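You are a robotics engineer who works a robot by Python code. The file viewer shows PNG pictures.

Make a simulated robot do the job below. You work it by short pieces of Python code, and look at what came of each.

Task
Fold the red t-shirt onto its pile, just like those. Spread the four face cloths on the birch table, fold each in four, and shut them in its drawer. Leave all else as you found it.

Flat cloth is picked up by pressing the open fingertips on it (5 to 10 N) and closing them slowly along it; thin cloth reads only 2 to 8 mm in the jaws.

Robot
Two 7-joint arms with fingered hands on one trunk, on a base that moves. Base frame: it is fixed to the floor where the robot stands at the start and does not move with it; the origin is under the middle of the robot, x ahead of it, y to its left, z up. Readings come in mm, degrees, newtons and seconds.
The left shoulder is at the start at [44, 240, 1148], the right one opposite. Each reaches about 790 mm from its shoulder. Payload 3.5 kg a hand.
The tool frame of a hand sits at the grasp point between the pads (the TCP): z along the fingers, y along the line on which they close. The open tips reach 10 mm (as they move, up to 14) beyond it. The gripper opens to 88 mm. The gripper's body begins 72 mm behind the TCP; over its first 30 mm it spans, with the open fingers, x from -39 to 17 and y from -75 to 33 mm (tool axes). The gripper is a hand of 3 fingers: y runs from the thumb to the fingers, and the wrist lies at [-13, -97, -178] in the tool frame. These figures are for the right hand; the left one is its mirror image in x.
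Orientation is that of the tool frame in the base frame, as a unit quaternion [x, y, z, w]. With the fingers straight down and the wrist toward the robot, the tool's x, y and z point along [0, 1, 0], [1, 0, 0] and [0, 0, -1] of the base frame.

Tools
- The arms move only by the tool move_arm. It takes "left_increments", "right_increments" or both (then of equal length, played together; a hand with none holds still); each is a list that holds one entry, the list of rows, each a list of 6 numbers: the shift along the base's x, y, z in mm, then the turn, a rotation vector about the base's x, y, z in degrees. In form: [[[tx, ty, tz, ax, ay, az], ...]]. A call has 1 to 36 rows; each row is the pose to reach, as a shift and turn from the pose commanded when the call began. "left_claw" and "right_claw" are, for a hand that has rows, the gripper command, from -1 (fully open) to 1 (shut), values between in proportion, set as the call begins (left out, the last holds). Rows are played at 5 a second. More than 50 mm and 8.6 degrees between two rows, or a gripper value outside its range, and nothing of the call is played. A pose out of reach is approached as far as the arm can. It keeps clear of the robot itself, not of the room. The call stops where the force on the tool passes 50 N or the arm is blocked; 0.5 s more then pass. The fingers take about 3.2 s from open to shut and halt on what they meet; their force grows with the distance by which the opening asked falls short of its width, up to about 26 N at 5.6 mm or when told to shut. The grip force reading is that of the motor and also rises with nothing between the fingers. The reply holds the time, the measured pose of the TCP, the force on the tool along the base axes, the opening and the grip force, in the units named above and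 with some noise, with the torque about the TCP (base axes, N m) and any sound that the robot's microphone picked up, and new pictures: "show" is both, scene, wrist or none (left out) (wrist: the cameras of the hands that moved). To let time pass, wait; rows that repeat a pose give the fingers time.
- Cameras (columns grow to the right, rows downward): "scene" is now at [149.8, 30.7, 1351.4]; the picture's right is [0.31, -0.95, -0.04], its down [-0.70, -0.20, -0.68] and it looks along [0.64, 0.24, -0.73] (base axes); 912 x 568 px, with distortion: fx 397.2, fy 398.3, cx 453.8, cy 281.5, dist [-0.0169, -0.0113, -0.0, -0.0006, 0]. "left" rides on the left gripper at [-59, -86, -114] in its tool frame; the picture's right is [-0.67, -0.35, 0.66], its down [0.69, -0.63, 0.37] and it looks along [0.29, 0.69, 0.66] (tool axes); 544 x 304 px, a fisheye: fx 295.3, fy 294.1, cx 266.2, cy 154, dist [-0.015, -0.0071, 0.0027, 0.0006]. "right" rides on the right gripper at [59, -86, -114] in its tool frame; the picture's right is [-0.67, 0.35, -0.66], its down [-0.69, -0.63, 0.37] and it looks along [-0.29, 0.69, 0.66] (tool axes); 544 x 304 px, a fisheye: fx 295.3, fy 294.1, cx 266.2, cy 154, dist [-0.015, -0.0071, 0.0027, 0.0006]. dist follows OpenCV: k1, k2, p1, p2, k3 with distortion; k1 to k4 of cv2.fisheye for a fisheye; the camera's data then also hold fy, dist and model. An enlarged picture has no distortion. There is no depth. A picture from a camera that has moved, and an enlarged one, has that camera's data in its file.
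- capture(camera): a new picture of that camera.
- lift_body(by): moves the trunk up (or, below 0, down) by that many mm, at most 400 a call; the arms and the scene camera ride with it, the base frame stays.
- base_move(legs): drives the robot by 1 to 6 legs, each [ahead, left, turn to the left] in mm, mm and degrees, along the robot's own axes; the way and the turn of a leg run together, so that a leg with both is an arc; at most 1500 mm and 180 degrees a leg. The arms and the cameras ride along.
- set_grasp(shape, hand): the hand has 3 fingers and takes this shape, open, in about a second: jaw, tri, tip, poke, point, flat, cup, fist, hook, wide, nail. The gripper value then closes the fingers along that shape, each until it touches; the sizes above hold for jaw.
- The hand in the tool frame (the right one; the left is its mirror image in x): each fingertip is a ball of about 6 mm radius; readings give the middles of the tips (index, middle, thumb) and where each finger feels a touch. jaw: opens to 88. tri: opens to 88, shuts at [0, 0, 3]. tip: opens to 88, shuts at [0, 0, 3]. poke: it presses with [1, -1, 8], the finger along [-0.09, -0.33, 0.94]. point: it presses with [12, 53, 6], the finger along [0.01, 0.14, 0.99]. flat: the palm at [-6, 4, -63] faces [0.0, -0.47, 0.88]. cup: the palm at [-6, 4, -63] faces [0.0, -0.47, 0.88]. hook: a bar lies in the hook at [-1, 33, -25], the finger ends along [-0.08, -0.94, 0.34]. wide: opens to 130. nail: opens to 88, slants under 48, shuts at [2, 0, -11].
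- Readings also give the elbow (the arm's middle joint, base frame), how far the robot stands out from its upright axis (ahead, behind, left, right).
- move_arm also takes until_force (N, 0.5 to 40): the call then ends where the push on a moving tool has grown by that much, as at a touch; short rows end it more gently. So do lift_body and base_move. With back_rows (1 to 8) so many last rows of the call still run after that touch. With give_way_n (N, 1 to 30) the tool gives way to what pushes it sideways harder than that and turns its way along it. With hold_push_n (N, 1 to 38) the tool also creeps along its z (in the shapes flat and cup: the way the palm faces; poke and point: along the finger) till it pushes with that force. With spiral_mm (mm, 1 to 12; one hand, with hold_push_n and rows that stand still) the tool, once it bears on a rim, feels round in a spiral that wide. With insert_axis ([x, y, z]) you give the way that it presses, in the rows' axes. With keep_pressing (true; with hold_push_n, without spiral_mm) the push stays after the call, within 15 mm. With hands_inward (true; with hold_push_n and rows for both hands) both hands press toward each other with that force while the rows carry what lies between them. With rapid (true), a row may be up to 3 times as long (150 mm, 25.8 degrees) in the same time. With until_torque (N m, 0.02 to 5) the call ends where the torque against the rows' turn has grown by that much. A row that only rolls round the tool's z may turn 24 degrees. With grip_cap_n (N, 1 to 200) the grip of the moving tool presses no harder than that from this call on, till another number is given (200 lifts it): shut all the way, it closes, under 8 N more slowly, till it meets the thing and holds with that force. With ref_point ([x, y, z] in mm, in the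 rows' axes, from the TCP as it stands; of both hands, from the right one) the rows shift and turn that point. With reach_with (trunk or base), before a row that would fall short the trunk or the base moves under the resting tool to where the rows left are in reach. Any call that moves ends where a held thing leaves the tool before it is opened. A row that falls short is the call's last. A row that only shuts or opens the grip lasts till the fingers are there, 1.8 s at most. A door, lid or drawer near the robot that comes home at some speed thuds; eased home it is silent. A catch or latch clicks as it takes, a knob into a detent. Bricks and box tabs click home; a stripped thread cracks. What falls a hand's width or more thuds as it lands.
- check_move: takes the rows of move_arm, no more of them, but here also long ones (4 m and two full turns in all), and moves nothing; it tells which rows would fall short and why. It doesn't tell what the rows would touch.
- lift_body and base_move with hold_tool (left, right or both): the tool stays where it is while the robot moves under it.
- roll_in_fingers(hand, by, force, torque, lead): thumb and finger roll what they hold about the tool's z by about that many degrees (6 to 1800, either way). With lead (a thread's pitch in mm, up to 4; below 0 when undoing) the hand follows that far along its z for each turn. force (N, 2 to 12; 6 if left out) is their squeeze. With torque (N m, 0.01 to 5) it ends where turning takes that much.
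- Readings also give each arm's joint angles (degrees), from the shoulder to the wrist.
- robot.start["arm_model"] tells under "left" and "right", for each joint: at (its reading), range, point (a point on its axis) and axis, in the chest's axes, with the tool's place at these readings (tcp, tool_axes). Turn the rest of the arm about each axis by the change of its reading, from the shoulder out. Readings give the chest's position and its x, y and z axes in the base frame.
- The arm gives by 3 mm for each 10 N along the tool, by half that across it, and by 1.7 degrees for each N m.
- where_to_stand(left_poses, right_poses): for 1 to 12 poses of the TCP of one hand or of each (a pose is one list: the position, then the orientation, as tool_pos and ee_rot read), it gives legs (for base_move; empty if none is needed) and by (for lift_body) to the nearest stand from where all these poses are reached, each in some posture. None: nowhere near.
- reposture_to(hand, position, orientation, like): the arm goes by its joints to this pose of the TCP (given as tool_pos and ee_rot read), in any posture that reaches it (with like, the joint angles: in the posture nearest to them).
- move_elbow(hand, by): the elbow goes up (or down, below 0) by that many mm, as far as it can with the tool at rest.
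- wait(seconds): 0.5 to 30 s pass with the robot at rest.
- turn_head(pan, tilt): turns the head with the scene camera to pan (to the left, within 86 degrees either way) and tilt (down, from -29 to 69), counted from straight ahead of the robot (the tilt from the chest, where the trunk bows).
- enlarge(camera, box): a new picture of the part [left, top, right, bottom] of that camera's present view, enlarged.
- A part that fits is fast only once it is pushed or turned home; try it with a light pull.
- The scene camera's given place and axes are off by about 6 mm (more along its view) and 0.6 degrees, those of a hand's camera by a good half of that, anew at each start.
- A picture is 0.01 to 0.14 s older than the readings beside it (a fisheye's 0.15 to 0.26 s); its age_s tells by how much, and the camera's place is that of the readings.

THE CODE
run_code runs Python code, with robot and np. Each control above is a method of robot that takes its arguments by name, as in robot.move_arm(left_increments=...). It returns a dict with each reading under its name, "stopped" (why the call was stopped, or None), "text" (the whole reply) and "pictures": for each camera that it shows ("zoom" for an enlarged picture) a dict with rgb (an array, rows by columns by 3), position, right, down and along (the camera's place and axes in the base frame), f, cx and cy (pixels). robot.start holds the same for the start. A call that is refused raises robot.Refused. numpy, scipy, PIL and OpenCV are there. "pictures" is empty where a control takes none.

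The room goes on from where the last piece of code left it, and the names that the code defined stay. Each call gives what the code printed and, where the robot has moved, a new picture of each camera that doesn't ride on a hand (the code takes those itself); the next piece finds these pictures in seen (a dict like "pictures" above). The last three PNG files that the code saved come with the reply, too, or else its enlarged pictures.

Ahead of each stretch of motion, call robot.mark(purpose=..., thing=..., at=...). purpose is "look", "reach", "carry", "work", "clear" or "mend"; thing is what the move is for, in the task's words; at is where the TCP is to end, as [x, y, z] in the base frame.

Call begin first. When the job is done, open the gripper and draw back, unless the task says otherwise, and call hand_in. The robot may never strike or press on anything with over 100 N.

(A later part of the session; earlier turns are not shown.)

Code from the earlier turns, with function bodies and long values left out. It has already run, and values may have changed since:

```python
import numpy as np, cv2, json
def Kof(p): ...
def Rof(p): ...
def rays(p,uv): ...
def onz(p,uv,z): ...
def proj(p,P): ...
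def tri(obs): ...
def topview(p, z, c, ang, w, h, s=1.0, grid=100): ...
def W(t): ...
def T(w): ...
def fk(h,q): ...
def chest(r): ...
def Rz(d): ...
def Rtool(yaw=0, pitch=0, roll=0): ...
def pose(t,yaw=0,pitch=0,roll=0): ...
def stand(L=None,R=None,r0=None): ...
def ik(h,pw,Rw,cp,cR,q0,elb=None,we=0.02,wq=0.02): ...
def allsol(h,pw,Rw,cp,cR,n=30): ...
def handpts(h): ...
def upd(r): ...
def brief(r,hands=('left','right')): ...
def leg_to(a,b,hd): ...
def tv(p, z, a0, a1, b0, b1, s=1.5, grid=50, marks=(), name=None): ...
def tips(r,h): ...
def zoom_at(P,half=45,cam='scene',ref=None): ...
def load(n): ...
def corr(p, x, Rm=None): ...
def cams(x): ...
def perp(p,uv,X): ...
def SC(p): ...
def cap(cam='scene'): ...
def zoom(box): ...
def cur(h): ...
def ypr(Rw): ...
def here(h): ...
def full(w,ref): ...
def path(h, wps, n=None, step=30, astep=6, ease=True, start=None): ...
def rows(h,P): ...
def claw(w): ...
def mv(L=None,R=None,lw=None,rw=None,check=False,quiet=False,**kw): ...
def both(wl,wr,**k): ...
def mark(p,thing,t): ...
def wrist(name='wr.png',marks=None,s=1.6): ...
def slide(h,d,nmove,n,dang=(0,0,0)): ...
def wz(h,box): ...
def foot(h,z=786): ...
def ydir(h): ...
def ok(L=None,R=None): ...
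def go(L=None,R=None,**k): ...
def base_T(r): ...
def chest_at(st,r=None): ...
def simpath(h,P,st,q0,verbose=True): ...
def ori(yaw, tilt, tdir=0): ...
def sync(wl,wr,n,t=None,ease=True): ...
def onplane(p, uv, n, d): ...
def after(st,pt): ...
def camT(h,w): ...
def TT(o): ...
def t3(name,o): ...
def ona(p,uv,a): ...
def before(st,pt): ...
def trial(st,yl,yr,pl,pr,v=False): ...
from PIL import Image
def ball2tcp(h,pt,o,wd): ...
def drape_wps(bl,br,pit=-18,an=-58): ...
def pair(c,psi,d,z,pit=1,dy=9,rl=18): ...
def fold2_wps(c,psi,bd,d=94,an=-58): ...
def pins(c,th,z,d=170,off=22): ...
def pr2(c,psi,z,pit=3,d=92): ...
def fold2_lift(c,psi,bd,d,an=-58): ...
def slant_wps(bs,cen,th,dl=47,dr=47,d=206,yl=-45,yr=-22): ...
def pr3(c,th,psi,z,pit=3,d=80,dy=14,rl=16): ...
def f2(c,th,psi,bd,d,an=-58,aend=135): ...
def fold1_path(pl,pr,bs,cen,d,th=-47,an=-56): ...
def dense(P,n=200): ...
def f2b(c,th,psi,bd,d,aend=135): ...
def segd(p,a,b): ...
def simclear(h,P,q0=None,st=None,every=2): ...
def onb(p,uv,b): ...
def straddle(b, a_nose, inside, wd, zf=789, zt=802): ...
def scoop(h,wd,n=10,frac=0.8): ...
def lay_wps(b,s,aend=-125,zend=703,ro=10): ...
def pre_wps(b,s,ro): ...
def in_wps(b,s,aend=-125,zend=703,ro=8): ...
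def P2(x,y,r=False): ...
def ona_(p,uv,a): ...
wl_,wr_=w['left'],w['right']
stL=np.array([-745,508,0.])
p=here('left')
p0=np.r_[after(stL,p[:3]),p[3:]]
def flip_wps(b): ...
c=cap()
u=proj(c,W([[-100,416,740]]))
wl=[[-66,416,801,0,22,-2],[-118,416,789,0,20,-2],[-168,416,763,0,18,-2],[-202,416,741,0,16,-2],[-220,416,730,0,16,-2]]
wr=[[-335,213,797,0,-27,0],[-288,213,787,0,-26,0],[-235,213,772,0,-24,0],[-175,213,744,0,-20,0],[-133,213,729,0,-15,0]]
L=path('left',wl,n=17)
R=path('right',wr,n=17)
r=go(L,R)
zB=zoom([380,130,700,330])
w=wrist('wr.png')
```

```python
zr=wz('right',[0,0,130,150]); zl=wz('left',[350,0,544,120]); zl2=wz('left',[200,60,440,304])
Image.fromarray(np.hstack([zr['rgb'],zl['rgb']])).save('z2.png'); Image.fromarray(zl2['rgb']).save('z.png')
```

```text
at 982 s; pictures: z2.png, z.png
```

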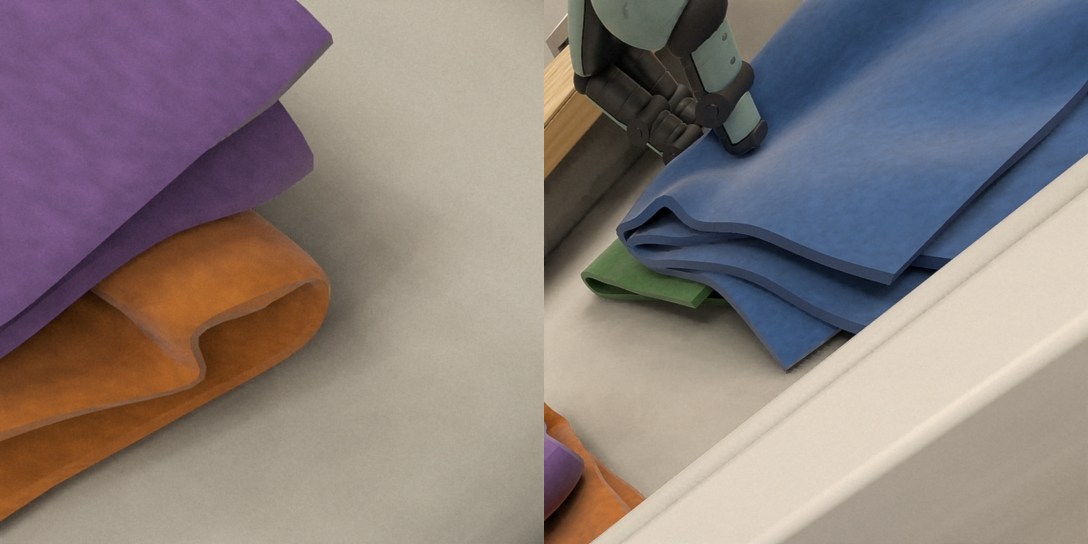

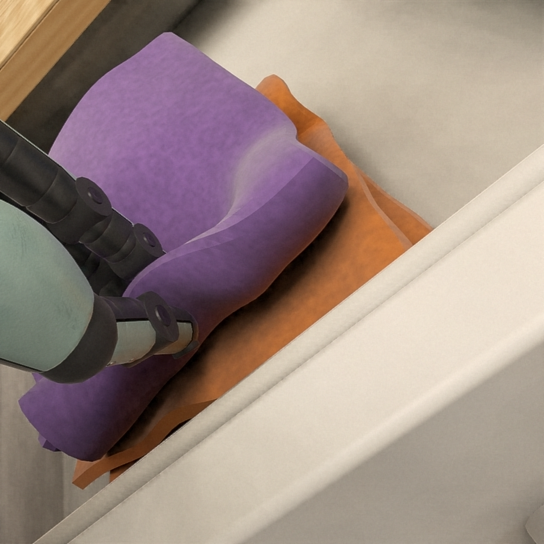

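```python
mark('clear','purple and blue face cloths',[-200,600,900])
L=slide('left',[-8,0,6],5,6); R=slide('right',[9,0,6],5,6)
r=go(L,R,lw=32,rw=32)
pl=here('left');pr=here('right')
wl=[[pl[0]+1,pl[1],780,0,14,-2],[-205,470,860,0,2,-4],[-190,580,900,0,-10,-5]]
wr=[[pr[0]-2,pr[1],780,0,-14,0],[-160,200,850,0,-8,0],[-200,190,880,0,0,0]]
L,R=sync(wl,wr,n=11)
r=go(L,R)
zD=zoom([380,130,700,330]); Image.fromarray(zD['rgb']).save('z3.png'); w=wrist('wr.png')
```

```text
t 983.3 stopped None
left T [-229.   417.1  735.9] F [ 2.1  0.5 -1.3] w 32.0 gf 0.0 q [  81.   17.  -79.   99.   49. -115.  137.] elb [-358.  722.  908.]
right T [-124.   212.6  734.8] F [ 1.3  0.8 -1.5] w 31.9 gf 0.1 q [ 68.  61. -52.  85.  86. -81.  62.] elb [-425.   60.  962.]
base [-747.  505.    0.] -0.1 chest [-688.  503. 1039.] out [680.0, 260.0, 300.0, 520.0]
  > ["left joints allow a turn about the tool's z of: [110.0, -50.0]", "right joints allow a turn about the tool's z of: [100.0, -80.0]", 'stops so far: 1']
t 985.9 stopped None
left T [-189.4  579.5  900.1] F [ 0.3  0.3 -0.8] w 32.4 gf 0.0 q [  87.   48.  -49.  107.  101. -118.  112.] elb [-357.  864. 1006.]
right T [-200.   190.5  880.4] F [ 2.1  1.2 -1.8] w 31.9 gf 0.1 q [ 64.  90. -42. 119.  88. -77.  75.] elb [-517.  -11. 1058.]
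base [-747.  505.    0.] -0.1 chest [-688.  503. 1039.] out [610.0, 260.0, 430.0, 580.0]
  > ["left joints allow a turn about the tool's z of: [120.0, -80.0]", "right joints allow a turn about the tool's z of: [70.0, -110.0]", 'stops so far: 1']
at 986 s; pictures: scene, z3.png, wr.png
```

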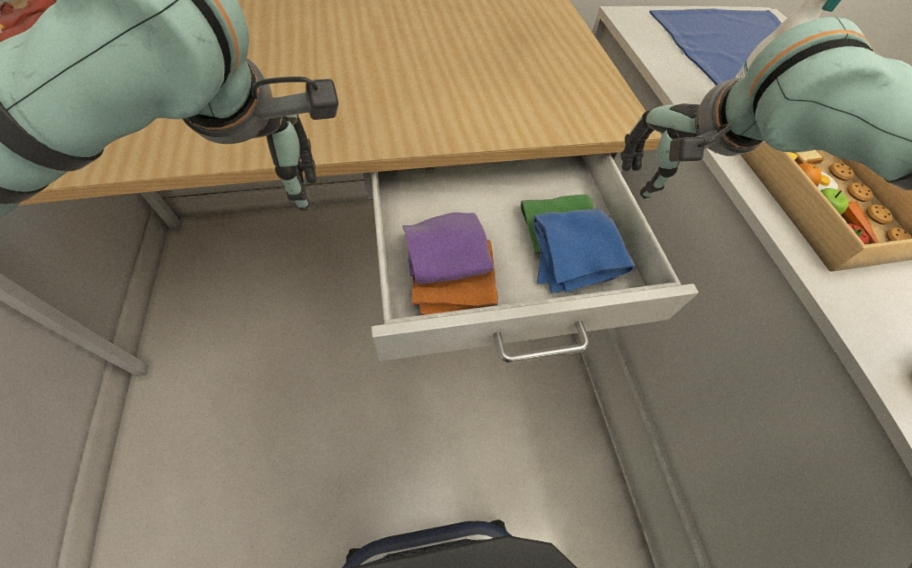

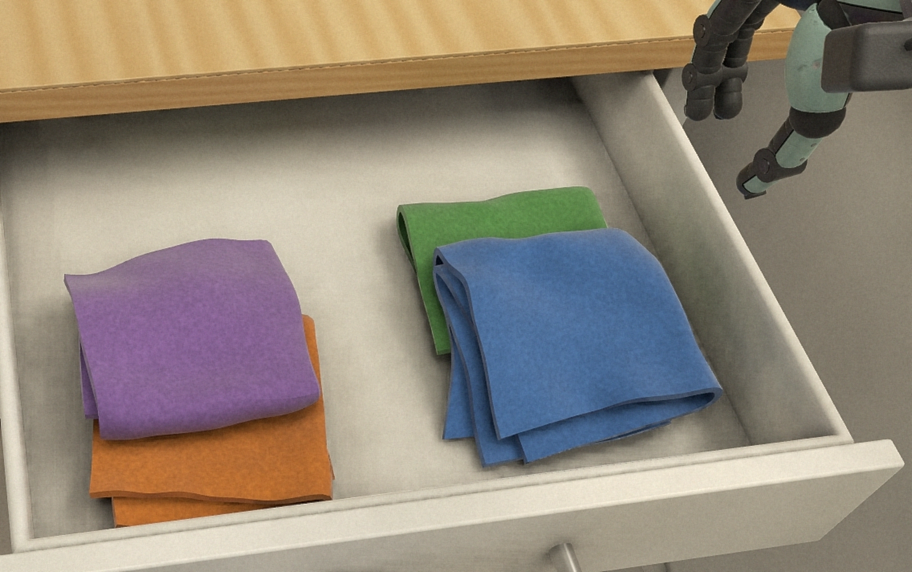

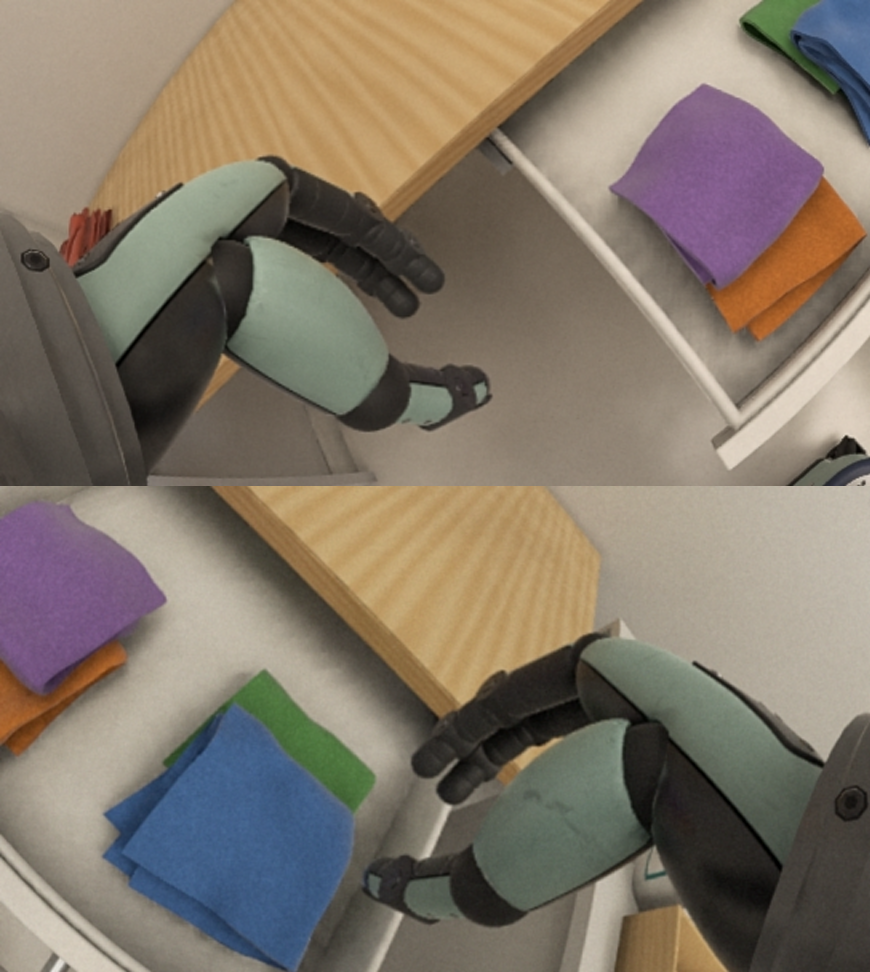

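```python
zl=wz('left',[365,40,544,225]); zr=wz('right',[0,0,130,180]); zr2=wz('right',[50,100,250,304]); zl2=wz('left',[444,0,544,100])
Image.fromarray(np.hstack([zl['rgb'],zr['rgb']])).save('z2.png'); Image.fromarray(np.hstack([zl2['rgb'],zr2['rgb']])).save('z.png')
wl_,wr_=w['left'],w['right']
t3('purple FL',[(zD,(66,275)),(wl_,P2(610,187))]); t3('purple FR',[(zD,(268,241)),(wl_,P2(704,84)),(wr_,P2(166,600,1))]); t3('purple NR',[(zD,(318,398)),(wl_,P2(823,170)),(wr_,P2(42,692,1))]); t3('purple NL',[(zD,(103,436)),(wl_,P2(718,285))])
t3('blue FL',[(zD,(438,249)),(wl_,P2(793,35)),(wr_,P2(234,705,1))]); t3('blue NL',[(zD,(499,437)),(wr_,P2(123,856,1))]); t3('blue FR',[(zD,(625,232)),(wr_,P2(353,815,1))])
t3('green FL',[(zD,(399,207)),(wl_,P2(741,20)),(wr_,P2(265,670,1))]); t3('green NL',[(zD,(437,354)),(wl_,P2(835,94)),(wr_,P2(164,764,1))])
t3('orange NL',[(zD,(91,494)),(wl_,P2(734,331))]); t3('orange FR',[(zD,(311,318)),(wr_,P2(121,645,1))])
```

```text
purple FL [-96. 477. 711.] [0.1 0.1]
purple FR [-86. 357. 710.] [0.9 0.5 0.6]
purple NR [-206.  355.  723.] [0.3 0.5 0.4]
purple NL [-205.  468.  710.] [0.6 0.6]
blue FL [-114.  263.  721.] [2.  2.5 0.6]
blue NL [-233.  255.  702.] [2.5 2.5]
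blue FR [-122.  155.  733.] [1.3 1.3]
green FL [-58. 267. 699.] [0.6 1.4 0.9]
green NL [-169.  272.  696.] [0.8 0.3 0.6]
orange NL [-236.  479.  705.] [0.2 0.2]
orange FR [-145.  346.  717.] [3.1 3.1]
at 986 s; pictures: z2.png, z.png
```

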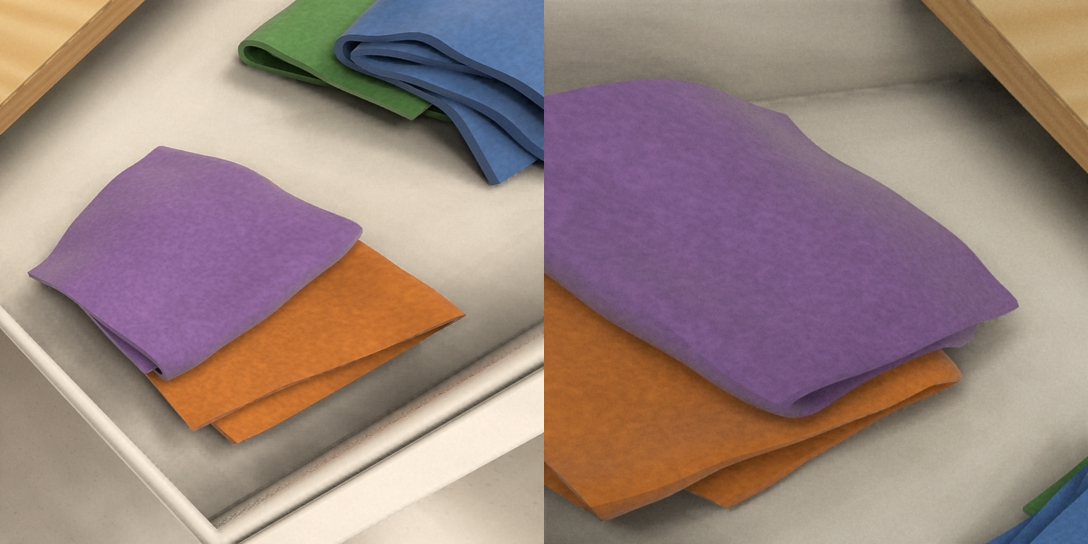

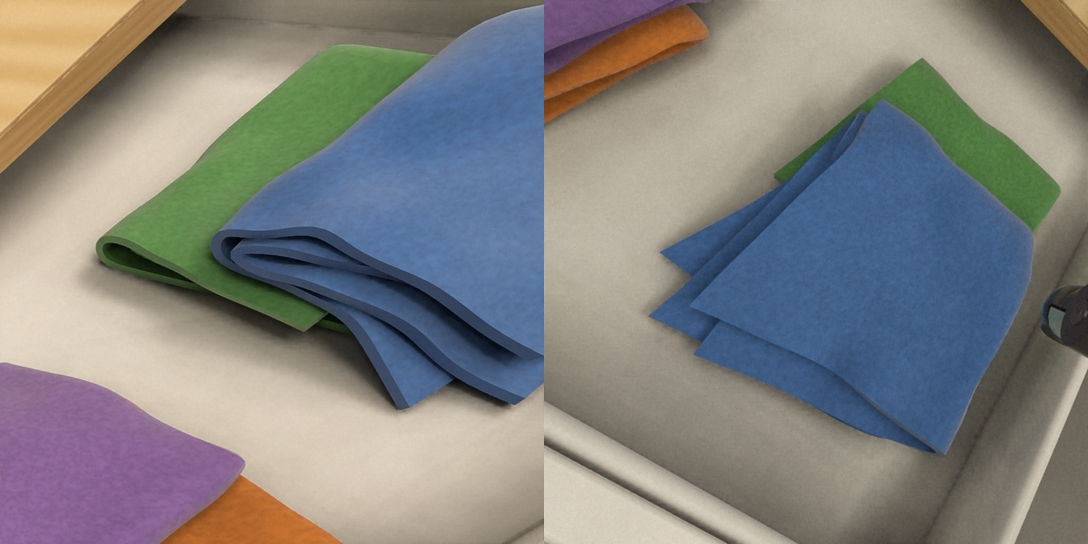

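```python
t3('b4',[(zD,(444,438)),(zr2,(118,251)),(zl2,(403,407))]); t3('b3',[(zD,(484,464)),(zr2,(105,317))]); t3('b1',[(zD,(499,437)),(zr2,(148,306))]); t3('b2',[(zD,(525,462)),(zr2,(152,354))])
t3('b NR',[(zD,(721,394)),(zr2,(403,454))])
t3('o1',[(zD,(91,494)),(zl,(191,429))]); t3('o2',[(zD,(116,526)),(zl,(236,442))]); t3('oNR',[(zD,(331,497)),(zl,(465,315)),(zr,(58,519))]); t3('o low NR',[(zD,(334,480)),(zr,(184,507))])
a=tv(zD,705,-290,-20,90,520,s=2.4,name='tv.png')
```

```text
b4 [-218.  280.  685.] [0.8 1.6 1. ]
b3 [-242.  264.  691.] [1.6 1.6]
b1 [-232.  256.  702.] [1.7 1.7]
b2 [-244.  241.  691.] [1.8 1.8]
b NR [-227.  127.  711.] [1.6 1.6]
o1 [-235.  479.  704.] [0.4 0.4]
o2 [-253.  468.  698.] [0.4 0.4]
oNR [-260.  358.  710.] [1.9 1.  2.8]
o low NR [-237.  348.  687.] [0.5 0.5]
at 986 s; pictures: tv.png
```

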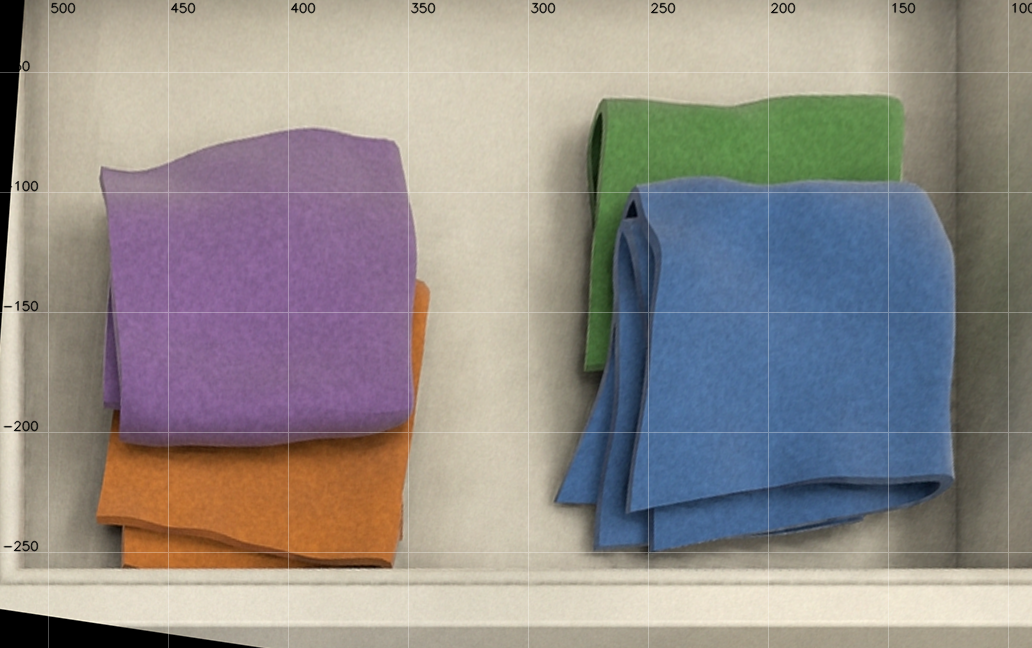

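```python
zh3=zoom([470,310,620,390]); 
print(T(onz(zh3,[(215,375),(700,310)],706.5)).round()); Image.fromarray(zh3['rgb']).save('zh.png')
stC=np.array([-800,630,0.])
p=here('right'); p0=np.r_[after(stC,p[:3]),p[3:]]
P=path('right',[[-335,305,825,4,18,0],[-374,305,750,0,40,0],[-352,305,722,0,42,0],[-339,305,706,0,42,0]],n=12,start=p0)
q=simclear('right',P,None,stC); P=path('right',[[-50,305,706,0,42,0]],n=8,start=P[-1]); q=simclear('right',P,q,stC)
```

```text
[[-347.  367.  706.]
 [-349.  254.  706.]]
right [-267.  314.  873.    1.    2.    0.] 0.0 [ 60.  93. -41. 124.  83. -72.  76.] elb [-583.  106. 1062.] wr [-371.  298. 1047.] bot 561
right [-305.  308.  851.    3.   10.    0.] 0.0 [ 48. 104. -42. 135.  60. -55.  86.] elb [-628.   99. 1096.] wr [-429.  288. 1010.] bot 593
right [-338.  305.  821.    4.   19.    0.] 0.3 [ 21. 109. -31. 142.  20. -50. 114.] elb [-648.   99. 1109.] wr [-487.  282.  957.] bot 632
right [-364.  305.  785.    2.   32.    0.] 1.2 [-13.  74.  -4. 142.  -1. -53.  96.] elb [-746.   97.  947.] wr [-539.  286.  884.] bot 675
right [-374.  305.  749.    0.   40.    0.] 0.0 [-16.  59. -10. 136. -29. -44.  99.] elb [-792.  133.  887.] wr [-563.  292.  822.] bot 697
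right [-348.  305.  717.    0.   42.    0.] 0.0 [-10.  53. -14. 127. -37. -39. 101.] elb [-778.  150.  854.] wr [-539.  292.  784.] bot 678
right [-339.  305.  706.    0.   42.    0.] 0.0 [ -8.  52. -15. 124. -39. -38. 101.] elb [-771.  154.  846.] wr [-530.  292.  773.] bot 671
right [-315.  305.  706.    0.   42.    0.] 0.0 [ -3.  52. -17. 121. -35. -39. 100.] elb [-748.  153.  841.] wr [-506.  292.  773.] bot 653
right [-239.  305.  706.    0.   42.    0.] 0.0 [ 12.  52. -21. 110. -27. -38.  96.] elb [-677.  158.  831.] wr [-430.  292.  773.] bot 597
right [-150.  305.  706.    0.   42.    0.] 0.0 [ 29.  49. -27.  93. -23. -32.  93.] elb [-599.  180.  829.] wr [-341.  292.  773.] bot 538
right [-74. 305. 706.   0.  42.   0.] 0.0 [ 43.  44. -30.  73. -26. -23.  92.] elb [-535.  215.  836.] wr [-265.  292.  773.] bot 495
right [-50. 305. 706.   0.  42.   0.] 0.0 [ 47.  41. -30.  65. -29. -19.  92.] elb [-514.  232.  839.] wr [-241.  292.  773.] bot 482
at 986 s; pictures: zh.png
```

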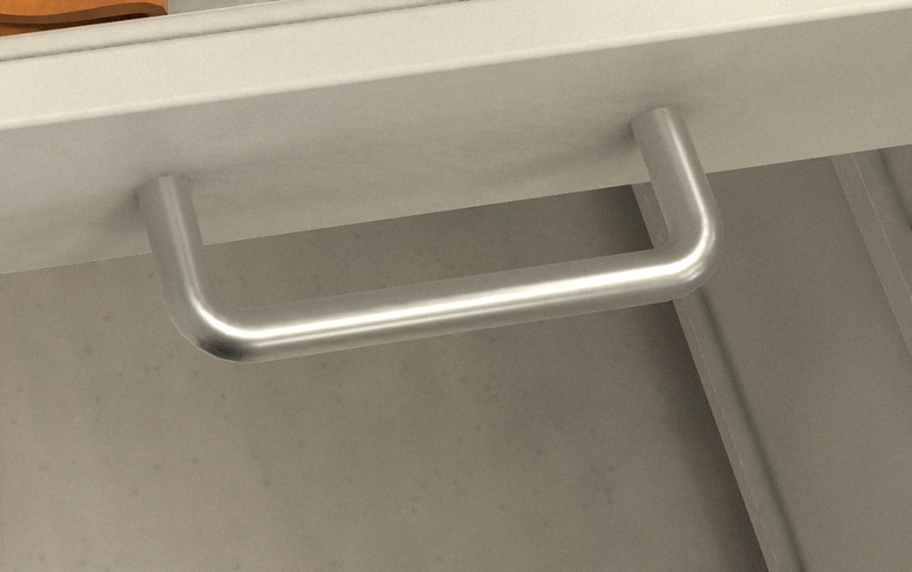

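```python
print(T(onz(zh3,[(200,343),(702,268)],707.5)).round())
stC=np.array([-812,640,0.])
mark('reach','drawer',[-338,305,706])
r=upd(robot.base_move(legs=[leg_to(*stC)])); brief(r)
c=cap(); u=proj(c,W([[-330,305,706]]))[0]
zh4=zoom([u[0]-70,u[1]-45,u[0]+70,u[1]+45]); Image.fromarray(zh4['rgb']).save('zh.png')
w=wrist('wr.png',marks=[[-338,245,706.5],[-338,366,706.5]])
P=path('right',[[-335,305,825,4,18,0],[-374,305,750,0,40,0],[-352,305,722,0,42,0],[-339,305,706,0,42,0]],n=13)
simclear('right',P,every=3); mv(None,P,check=True)
```

```text
[[-340.  368.  708.]
 [-340.  250.  708.]]
t 987.8 stopped None
left T [-253.4  714.6  900. ] F [-1.2 -1.6 -0.3] w 32.4 gf 0.0 q [  87.   48.  -49.  107.  101. -118.  112.] elb [-421.  999. 1007.]
right T [-263.4  325.5  879.7] F [-1.3 -0.4 -1.7] w 31.9 gf 0.1 q [ 64.  90. -42. 120.  88. -78.  75.] elb [-581.  124. 1058.]
base [-811.  638.    0.] -0.1 chest [-752.  637. 1039.] out [610.0, 240.0, 430.0, 580.0]
right [-275.  322.  873.    1.    2.    0.] 0.0 [ 60.  93. -41. 123.  83. -72.  76.] elb [-592.  115. 1061.] wr [-379.  307. 1047.] bot 573
right [-322.  307.  839.    4.   14.    0.] 0.0 [ 43. 107. -43. 136.  45. -47.  94.] elb [-650.  109. 1107.] wr [-456.  285.  989.] bot 611
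right [-359.  305.  793.    2.   29.    0.] 0.1 [ 20. 104. -44. 142.  -7. -60. 133.] elb [-662.  100. 1076.] wr [-530.  285.  900.] bot 666
right [-372.  305.  743.    0.   41.    0.] 0.0 [ 12.  88. -50. 135. -30. -72. 141.] elb [-679.   97.  989.] wr [-561.  292.  815.] bot 692
right [-339.  305.  706.    0.   42.    0.] 0.0 [ 17.  79. -52. 124. -35. -67. 140.] elb [-669.  107.  944.] wr [-530.  292.  773.] bot 671
every row is in reach
at 988 s; pictures: scene, zh.png, wr.png
```

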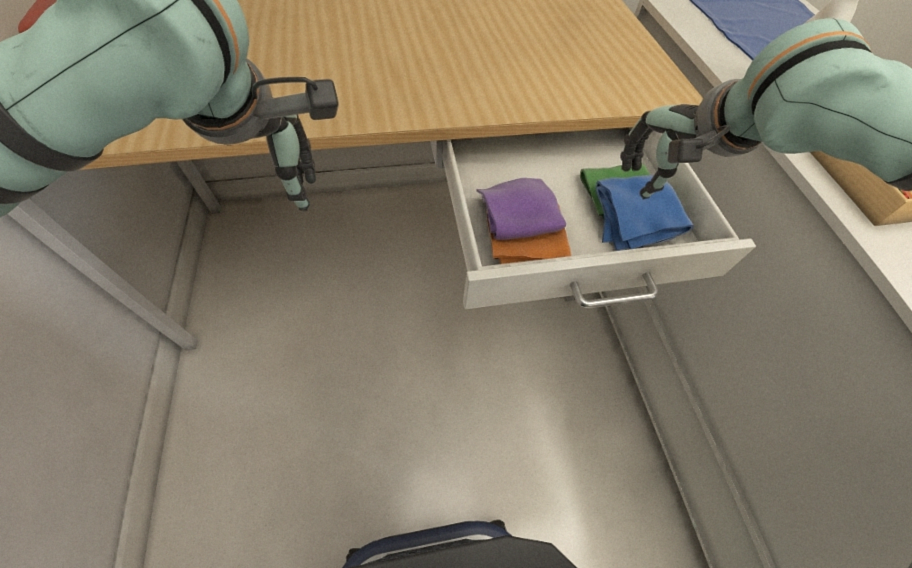

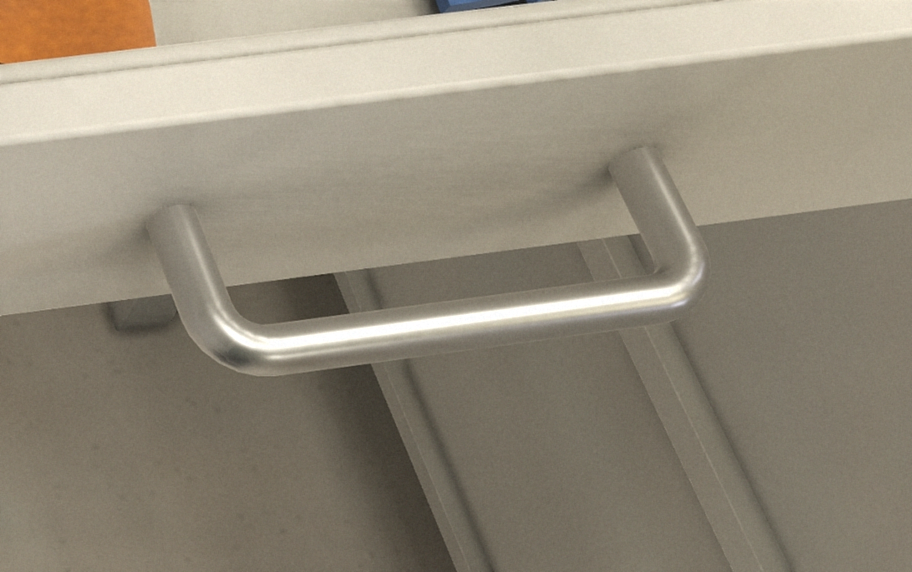

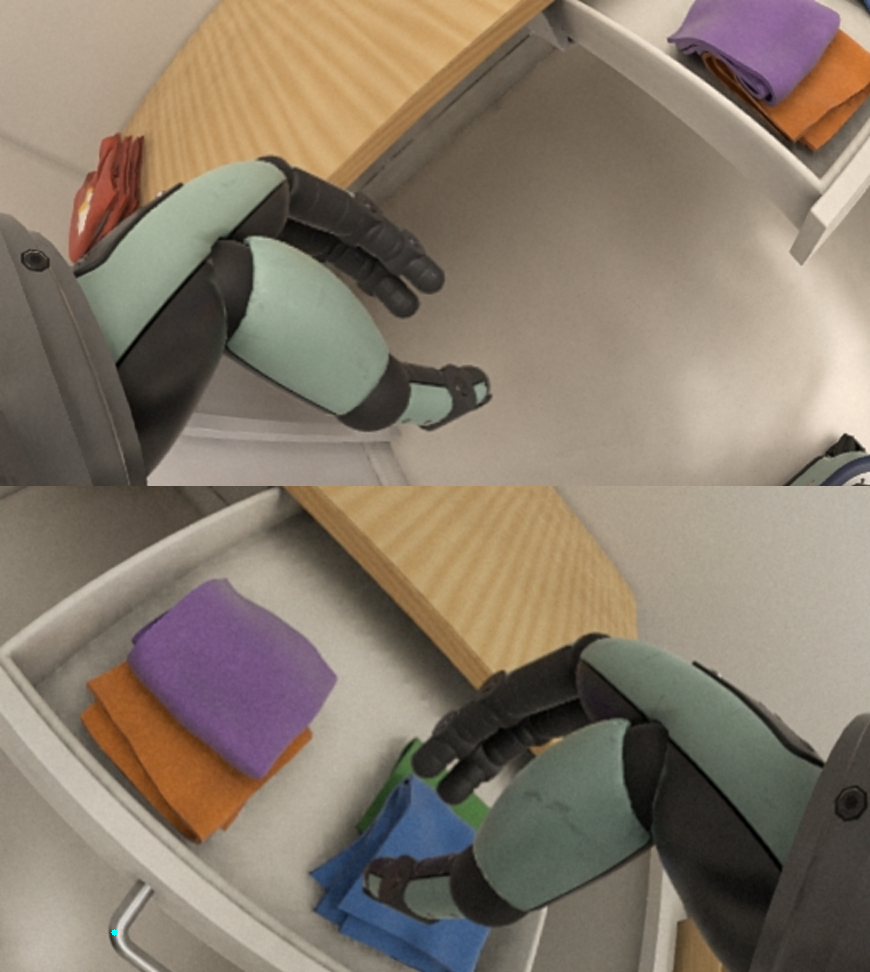

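```python
zl=wz('left',[410,0,544,110]); Image.fromarray(zl['rgb']).save('z2.png')
zD2=zoom([460,150,720,280]); Image.fromarray(zD2['rgb']).save('z3.png')
print(T(onz(zh4,[(228,357),(695,293)],707.5)).round())
```

```text
[[-340.  367.  708.]
 [-339.  249.  708.]]
at 988 s; pictures: z2.png, z3.png
```

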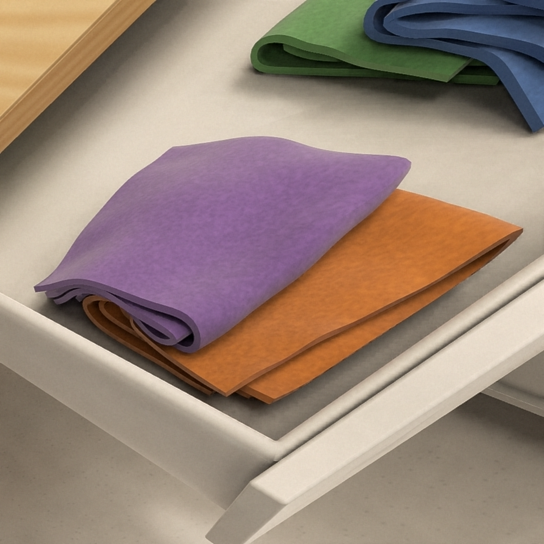

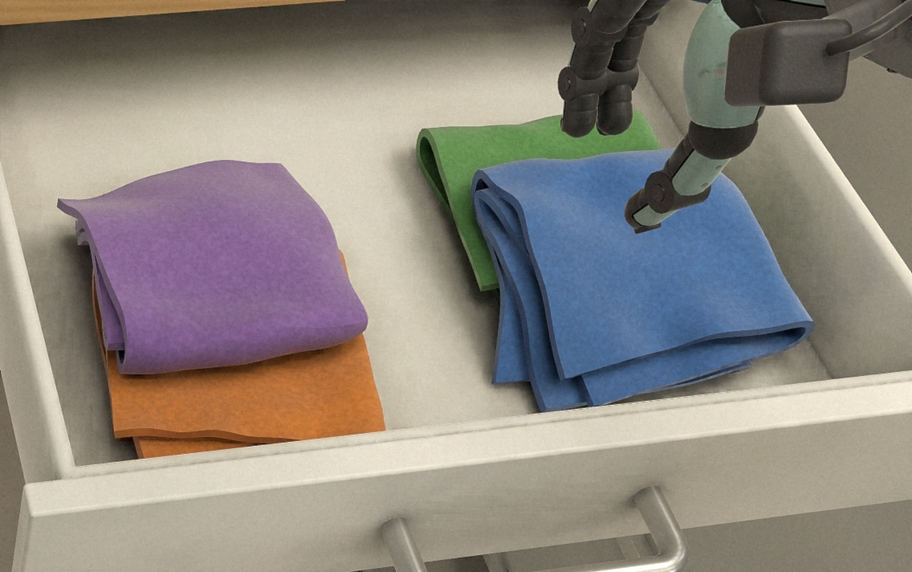

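```python
P=path('right',[[-335,306,825,4,18,0],[-374,306,750,0,40,0],[-352,306,722,0,42,0],[-338,306,706,0,42,0]],n=13)
r=go(None,P)
mark('work','drawer',[-49,306,704])
r=mv(None,slide('right',[0,0,0],1,6),rw=0)
p=here('right')
R=path('right',[[-200,p[1],p[2],*p[3:]],[-72,p[1],p[2],*p[3:]]],n=20)
simclear('right',R,every=6); ok(None,R)
r=mv(None,R[:10],give_way_n=8)
c=cap(); Image.fromarray(c['rgb']).save('s.png')
```

```text
t 990.9 stopped None
right T [-338.4  306.2  705.5] F [-0.4  1.3 -0.7] w 31.9 gf 0.0 q [ 19.  80. -55. 124. -34. -69. 141.] elb [-665.  109.  951.]
base [-811.  638.    0.] -0.1 chest [-752.  637. 1038.] out [610.0, 240.0, 430.0, 600.0]
  > ["right joints allow a turn about the tool's z of: [140.0, -100.0]", 'stops so far: 1']
t 993.6 stopped None
right T [-336.5  306.4  701.4] F [ 6.8  3.1 -7.5] w 0.7 gf 26.0 q [ 19.  80. -55. 124. -35. -68. 142.] elb [-666.  110.  948.]
base [-811.  638.    0.] -0.1 chest [-750.  637. 1038.] out [610.0, 240.0, 430.0, 600.0]
  > ["right joints allow a turn about the tool's z of: [140.0, -100.0]", 'stops so far: 1']
right [-329.  306.  701.    0.   42.    0.] 0.0 [ 20.  79. -55. 122. -34. -67. 140.] elb [-657.  109.  942.] wr [-519.  293.  770.] bot 663
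right [-253.  306.  701.    0.   42.    0.] 0.0 [ 32.  74. -56. 111. -29. -58. 135.] elb [-617.  124.  924.] wr [-443.  293.  770.] bot 607
right [-156.  306.  701.    0.   42.    0.] 0.0 [ 46.  65. -59.  92. -28. -45. 130.] elb [-559.  157.  907.] wr [-346.  293.  770.] bot 542
right [-80. 306. 701.   0.  42.   0.] 0.0 [ 56.  56. -61.  72. -33. -34. 130.] elb [-510.  199.  898.] wr [-270.  293.  770.] bot 498
right [-72. 306. 701.   0.  42.   0.] 0.0 [ 57.  54. -61.  69. -34. -32. 130.] elb [-504.  205.  897.] wr [-262.  293.  770.] bot 494
t 996.3 stopped stopped in row 10 (right hand): the held thing left the tool; the commanded pose is now the measured one
right T [-212.9  306.4  696.6] F [ 2.7 -3.3 -1.3] w 2.0 gf 26.4 q [ 35.  69. -53. 104. -27. -51. 129.] elb [-604.  139.  913.]
base [-811.  638.    0.] 0.0 chest [-751.  637. 1038.] out [610.0, 240.0, 430.0, 570.0]
  > ["right joints allow a turn about the tool's z of: [230.0, -40.0]", 'stops so far: 1', 'stopped in row 10 (right hand): the held thing left the tool; the commanded pose is now the measured one']
STOPPED stopped in row 10 (right hand): the held thing left the tool; the commanded pose is now the measured one
at 996 s; pictures: scene, s.png
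```

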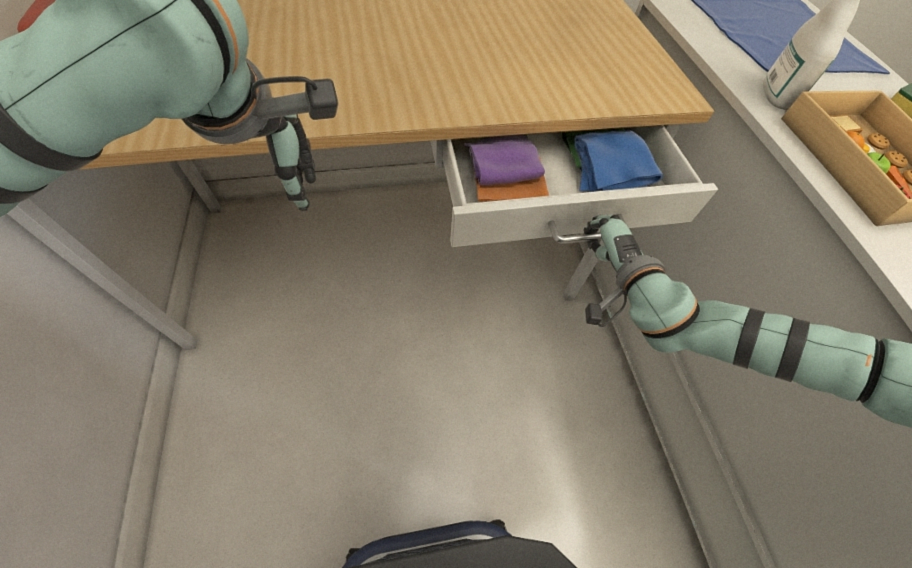

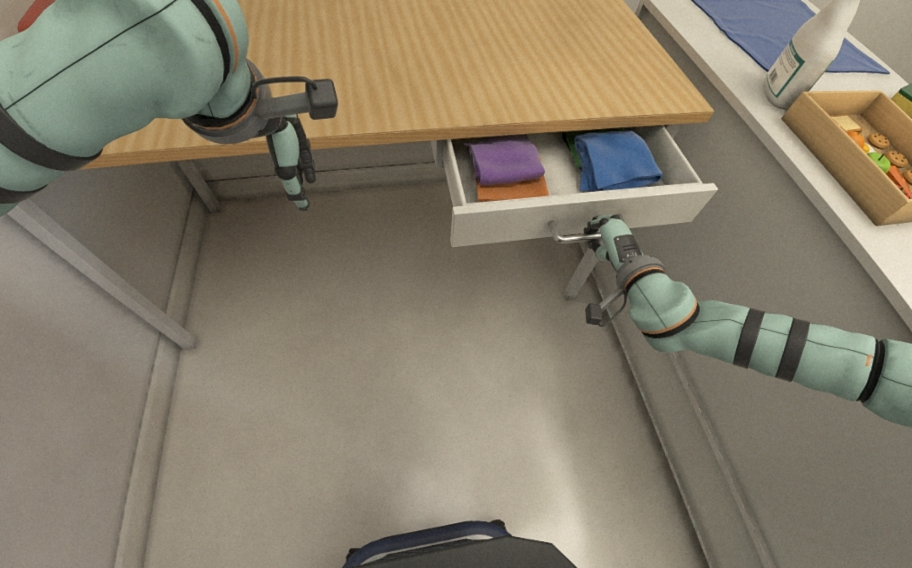

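```python
w=wrist('wr.png'); u=proj(c,W([[-215,305,706]]))[0]
zh5=zoom([u[0]-70,u[1]-45,u[0]+70,u[1]+45]); Image.fromarray(zh5['rgb']).save('zh.png'); print(r['right_touch'], r['right_fingertips'], here('right').round(1))
```

```text
[[5.6, 7.8, -10.6], None, None] [[4.2, 1.8, 1.6], [-7.0, -1.1, 0.0], [-0.1, -2.7, 1.1]] [-212.9  306.4  696.6    0.1   40.5   -0. ]
at 996 s; pictures: wr.png, zh.png
```

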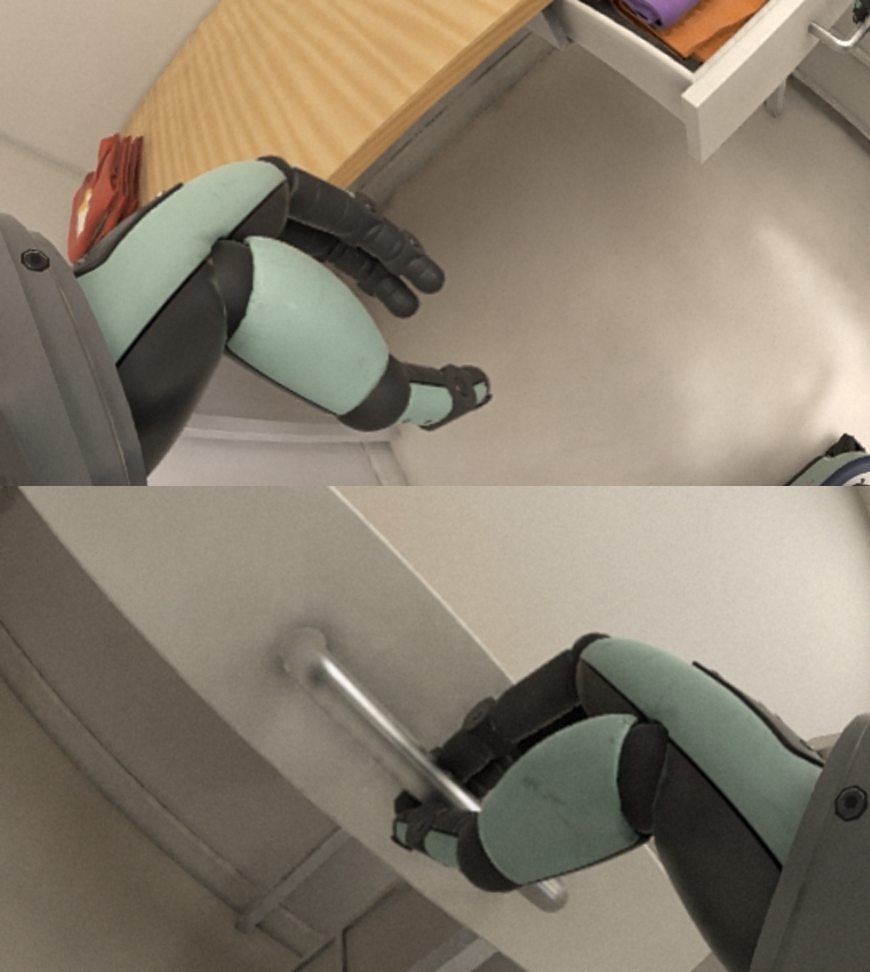

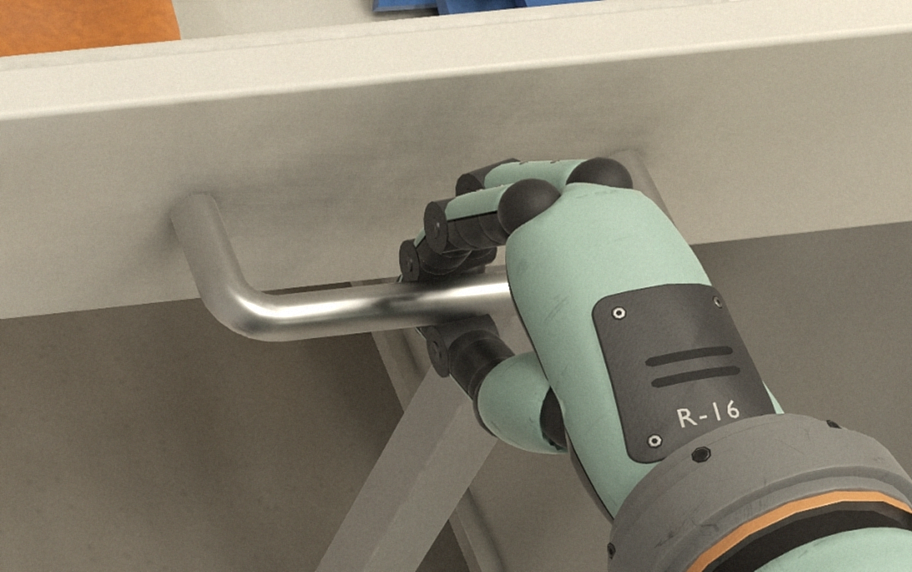

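```python
p=here('right')
R=path('right',[[-66,306,699,0,42,0]],n=12)
r=go(None,R)
p=here('right')
R=path('right',[[p[0]+36,306,699,0,42,0]],n=12,ease=False)
r=mv(None,R,until_force=16)
print(r['text'].split('\n')[-4:])
w=wrist('wr.png')
```

```text
t 997.9 stopped stopped in row 4 (right hand): the held thing left the tool; the commanded pose is now the measured one
right T [-187.7  307.7  694.7] F [-4.4 -0.6 -0.4] w 1.1 gf 25.7 q [ 38.  66. -53.  98. -28. -47. 128.] elb [-589.  150.  903.]
base [-811.  638.    0.] 0.0 chest [-751.  637. 1038.] out [640.0, 240.0, 430.0, 560.0]
  > ["right joints allow a turn about the tool's z of: [230.0, -40.0]", 'stops so far: 1', 'stopped in row 4 (right hand): the held thing left the tool; the commanded pose is now the measured one']
STOPPED stopped in row 4 (right hand): the held thing left the tool; the commanded pose is now the measured one
t 999.5 stopped stopped in row 6 (right hand): the force on the tool changed by as much as was asked; the commanded pose now lies on the row's line, as far along as the tool got
right T [-178.4  307.1  693.7] F [ 0.7 -0.6 -2.3] w 4.1 gf 2.7 q [ 39.  65. -53.  96. -30. -46. 128.] elb [-585.  154.  898.]
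base [-811.  638.    0.] 0.0 chest [-751.  637. 1038.] out [650.0, 240.0, 430.0, 560.0]
  > ["right joints allow a turn about the tool's z of: [220.0, -40.0]", 'stops so far: 1', "stopped in row 6 (right hand): the force on the tool changed by as much as was asked; the commanded pose now lies on the row's line, as far along as the tool got"]
STOPPED stopped in row 6 (right hand): the force on the tool changed by as much as was asked; the commanded pose now lies on the row's line, as far along as the tool got
['chest axes: [[0.8824, 0.374, -0.2856], [-0.39, 0.9208, 0.0009], [0.2634, 0.1106, 0.9583]]', 'head pan, tilt: [-9.9, 42.0]', 'stops so far: 1', "stopped in row 6 (right hand): the force on the tool changed by as much as was asked; the commanded pose now lies on the row's line, as far along as the tool got"]
at 999 s; pictures: scene, wr.png
```

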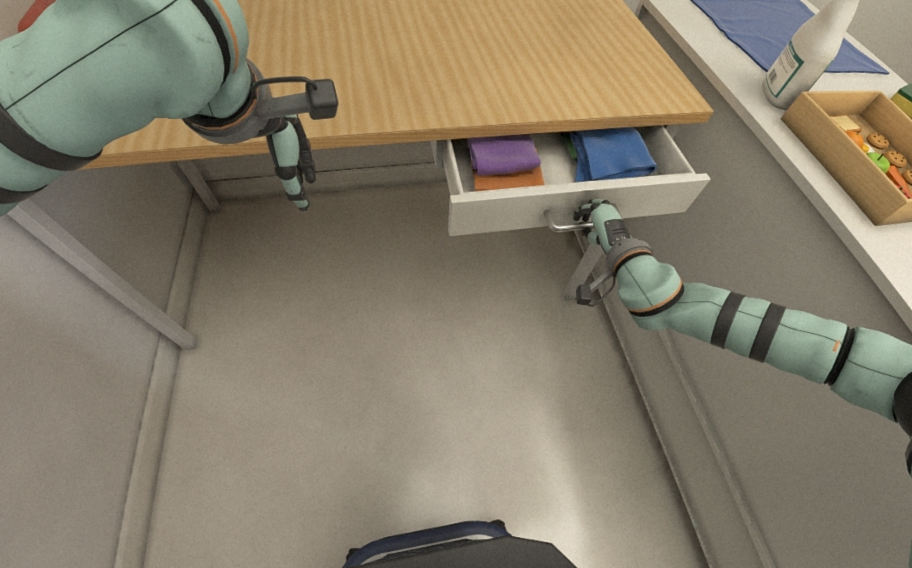

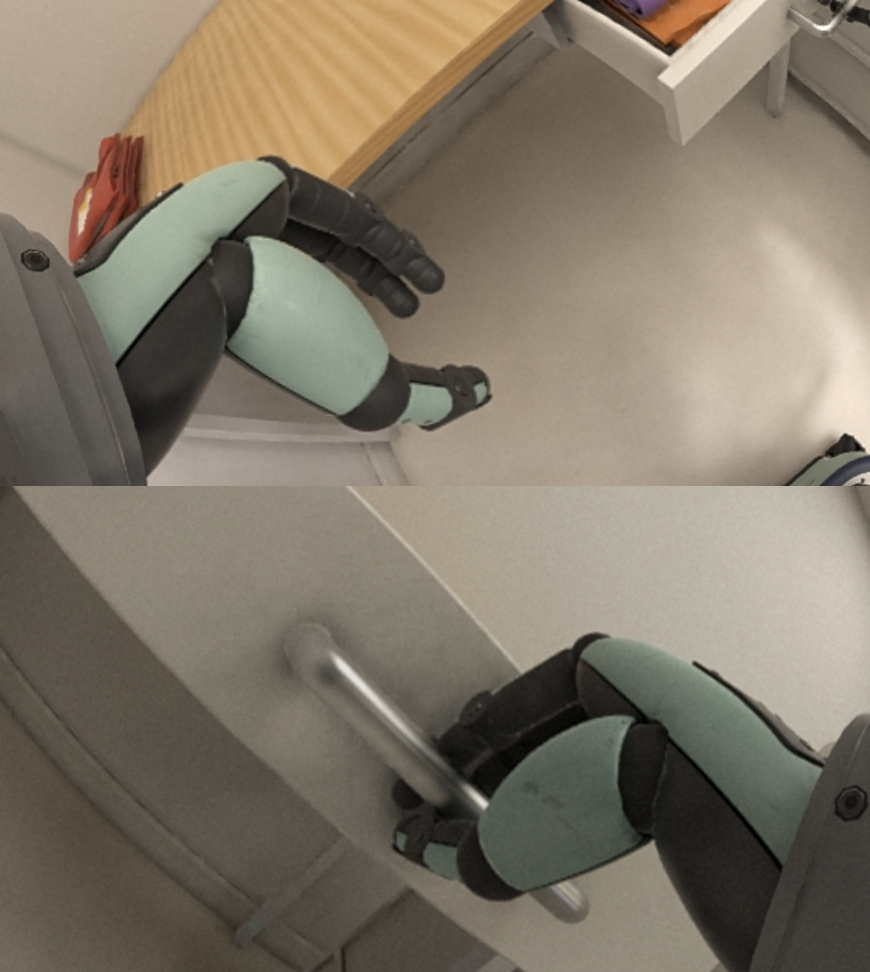

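```python
R=path('right',[[-56,306.5,697,0,42,0]],n=12)
r=go(None,R,rw=8)
c=cap(); u=proj(c,W([[-70,305,706]]))[0]
zh6=zoom([u[0]-170,u[1]-50,u[0]+120,u[1]+50]); Image.fromarray(zh6['rgb']).save('zh.png'); w=wrist('wr.png')
```

```text
t 1002.4 stopped None
right T [-59.  306.8 695.1] F [-13.4   0.2  -5.5] w 7.9 gf 0.1 q [ 56.  50. -55.  63. -39. -27. 127.] elb [-505.  222.  883.]
base [-811.  638.    0.] -0.1 chest [-752.  638. 1038.] out [780.0, 240.0, 430.0, 480.0]
  > ["right joints allow a turn about the tool's z of: [130.0, -10.0]", 'stops so far: 1']
at 1002 s; pictures: scene, zh.png, wr.png
```

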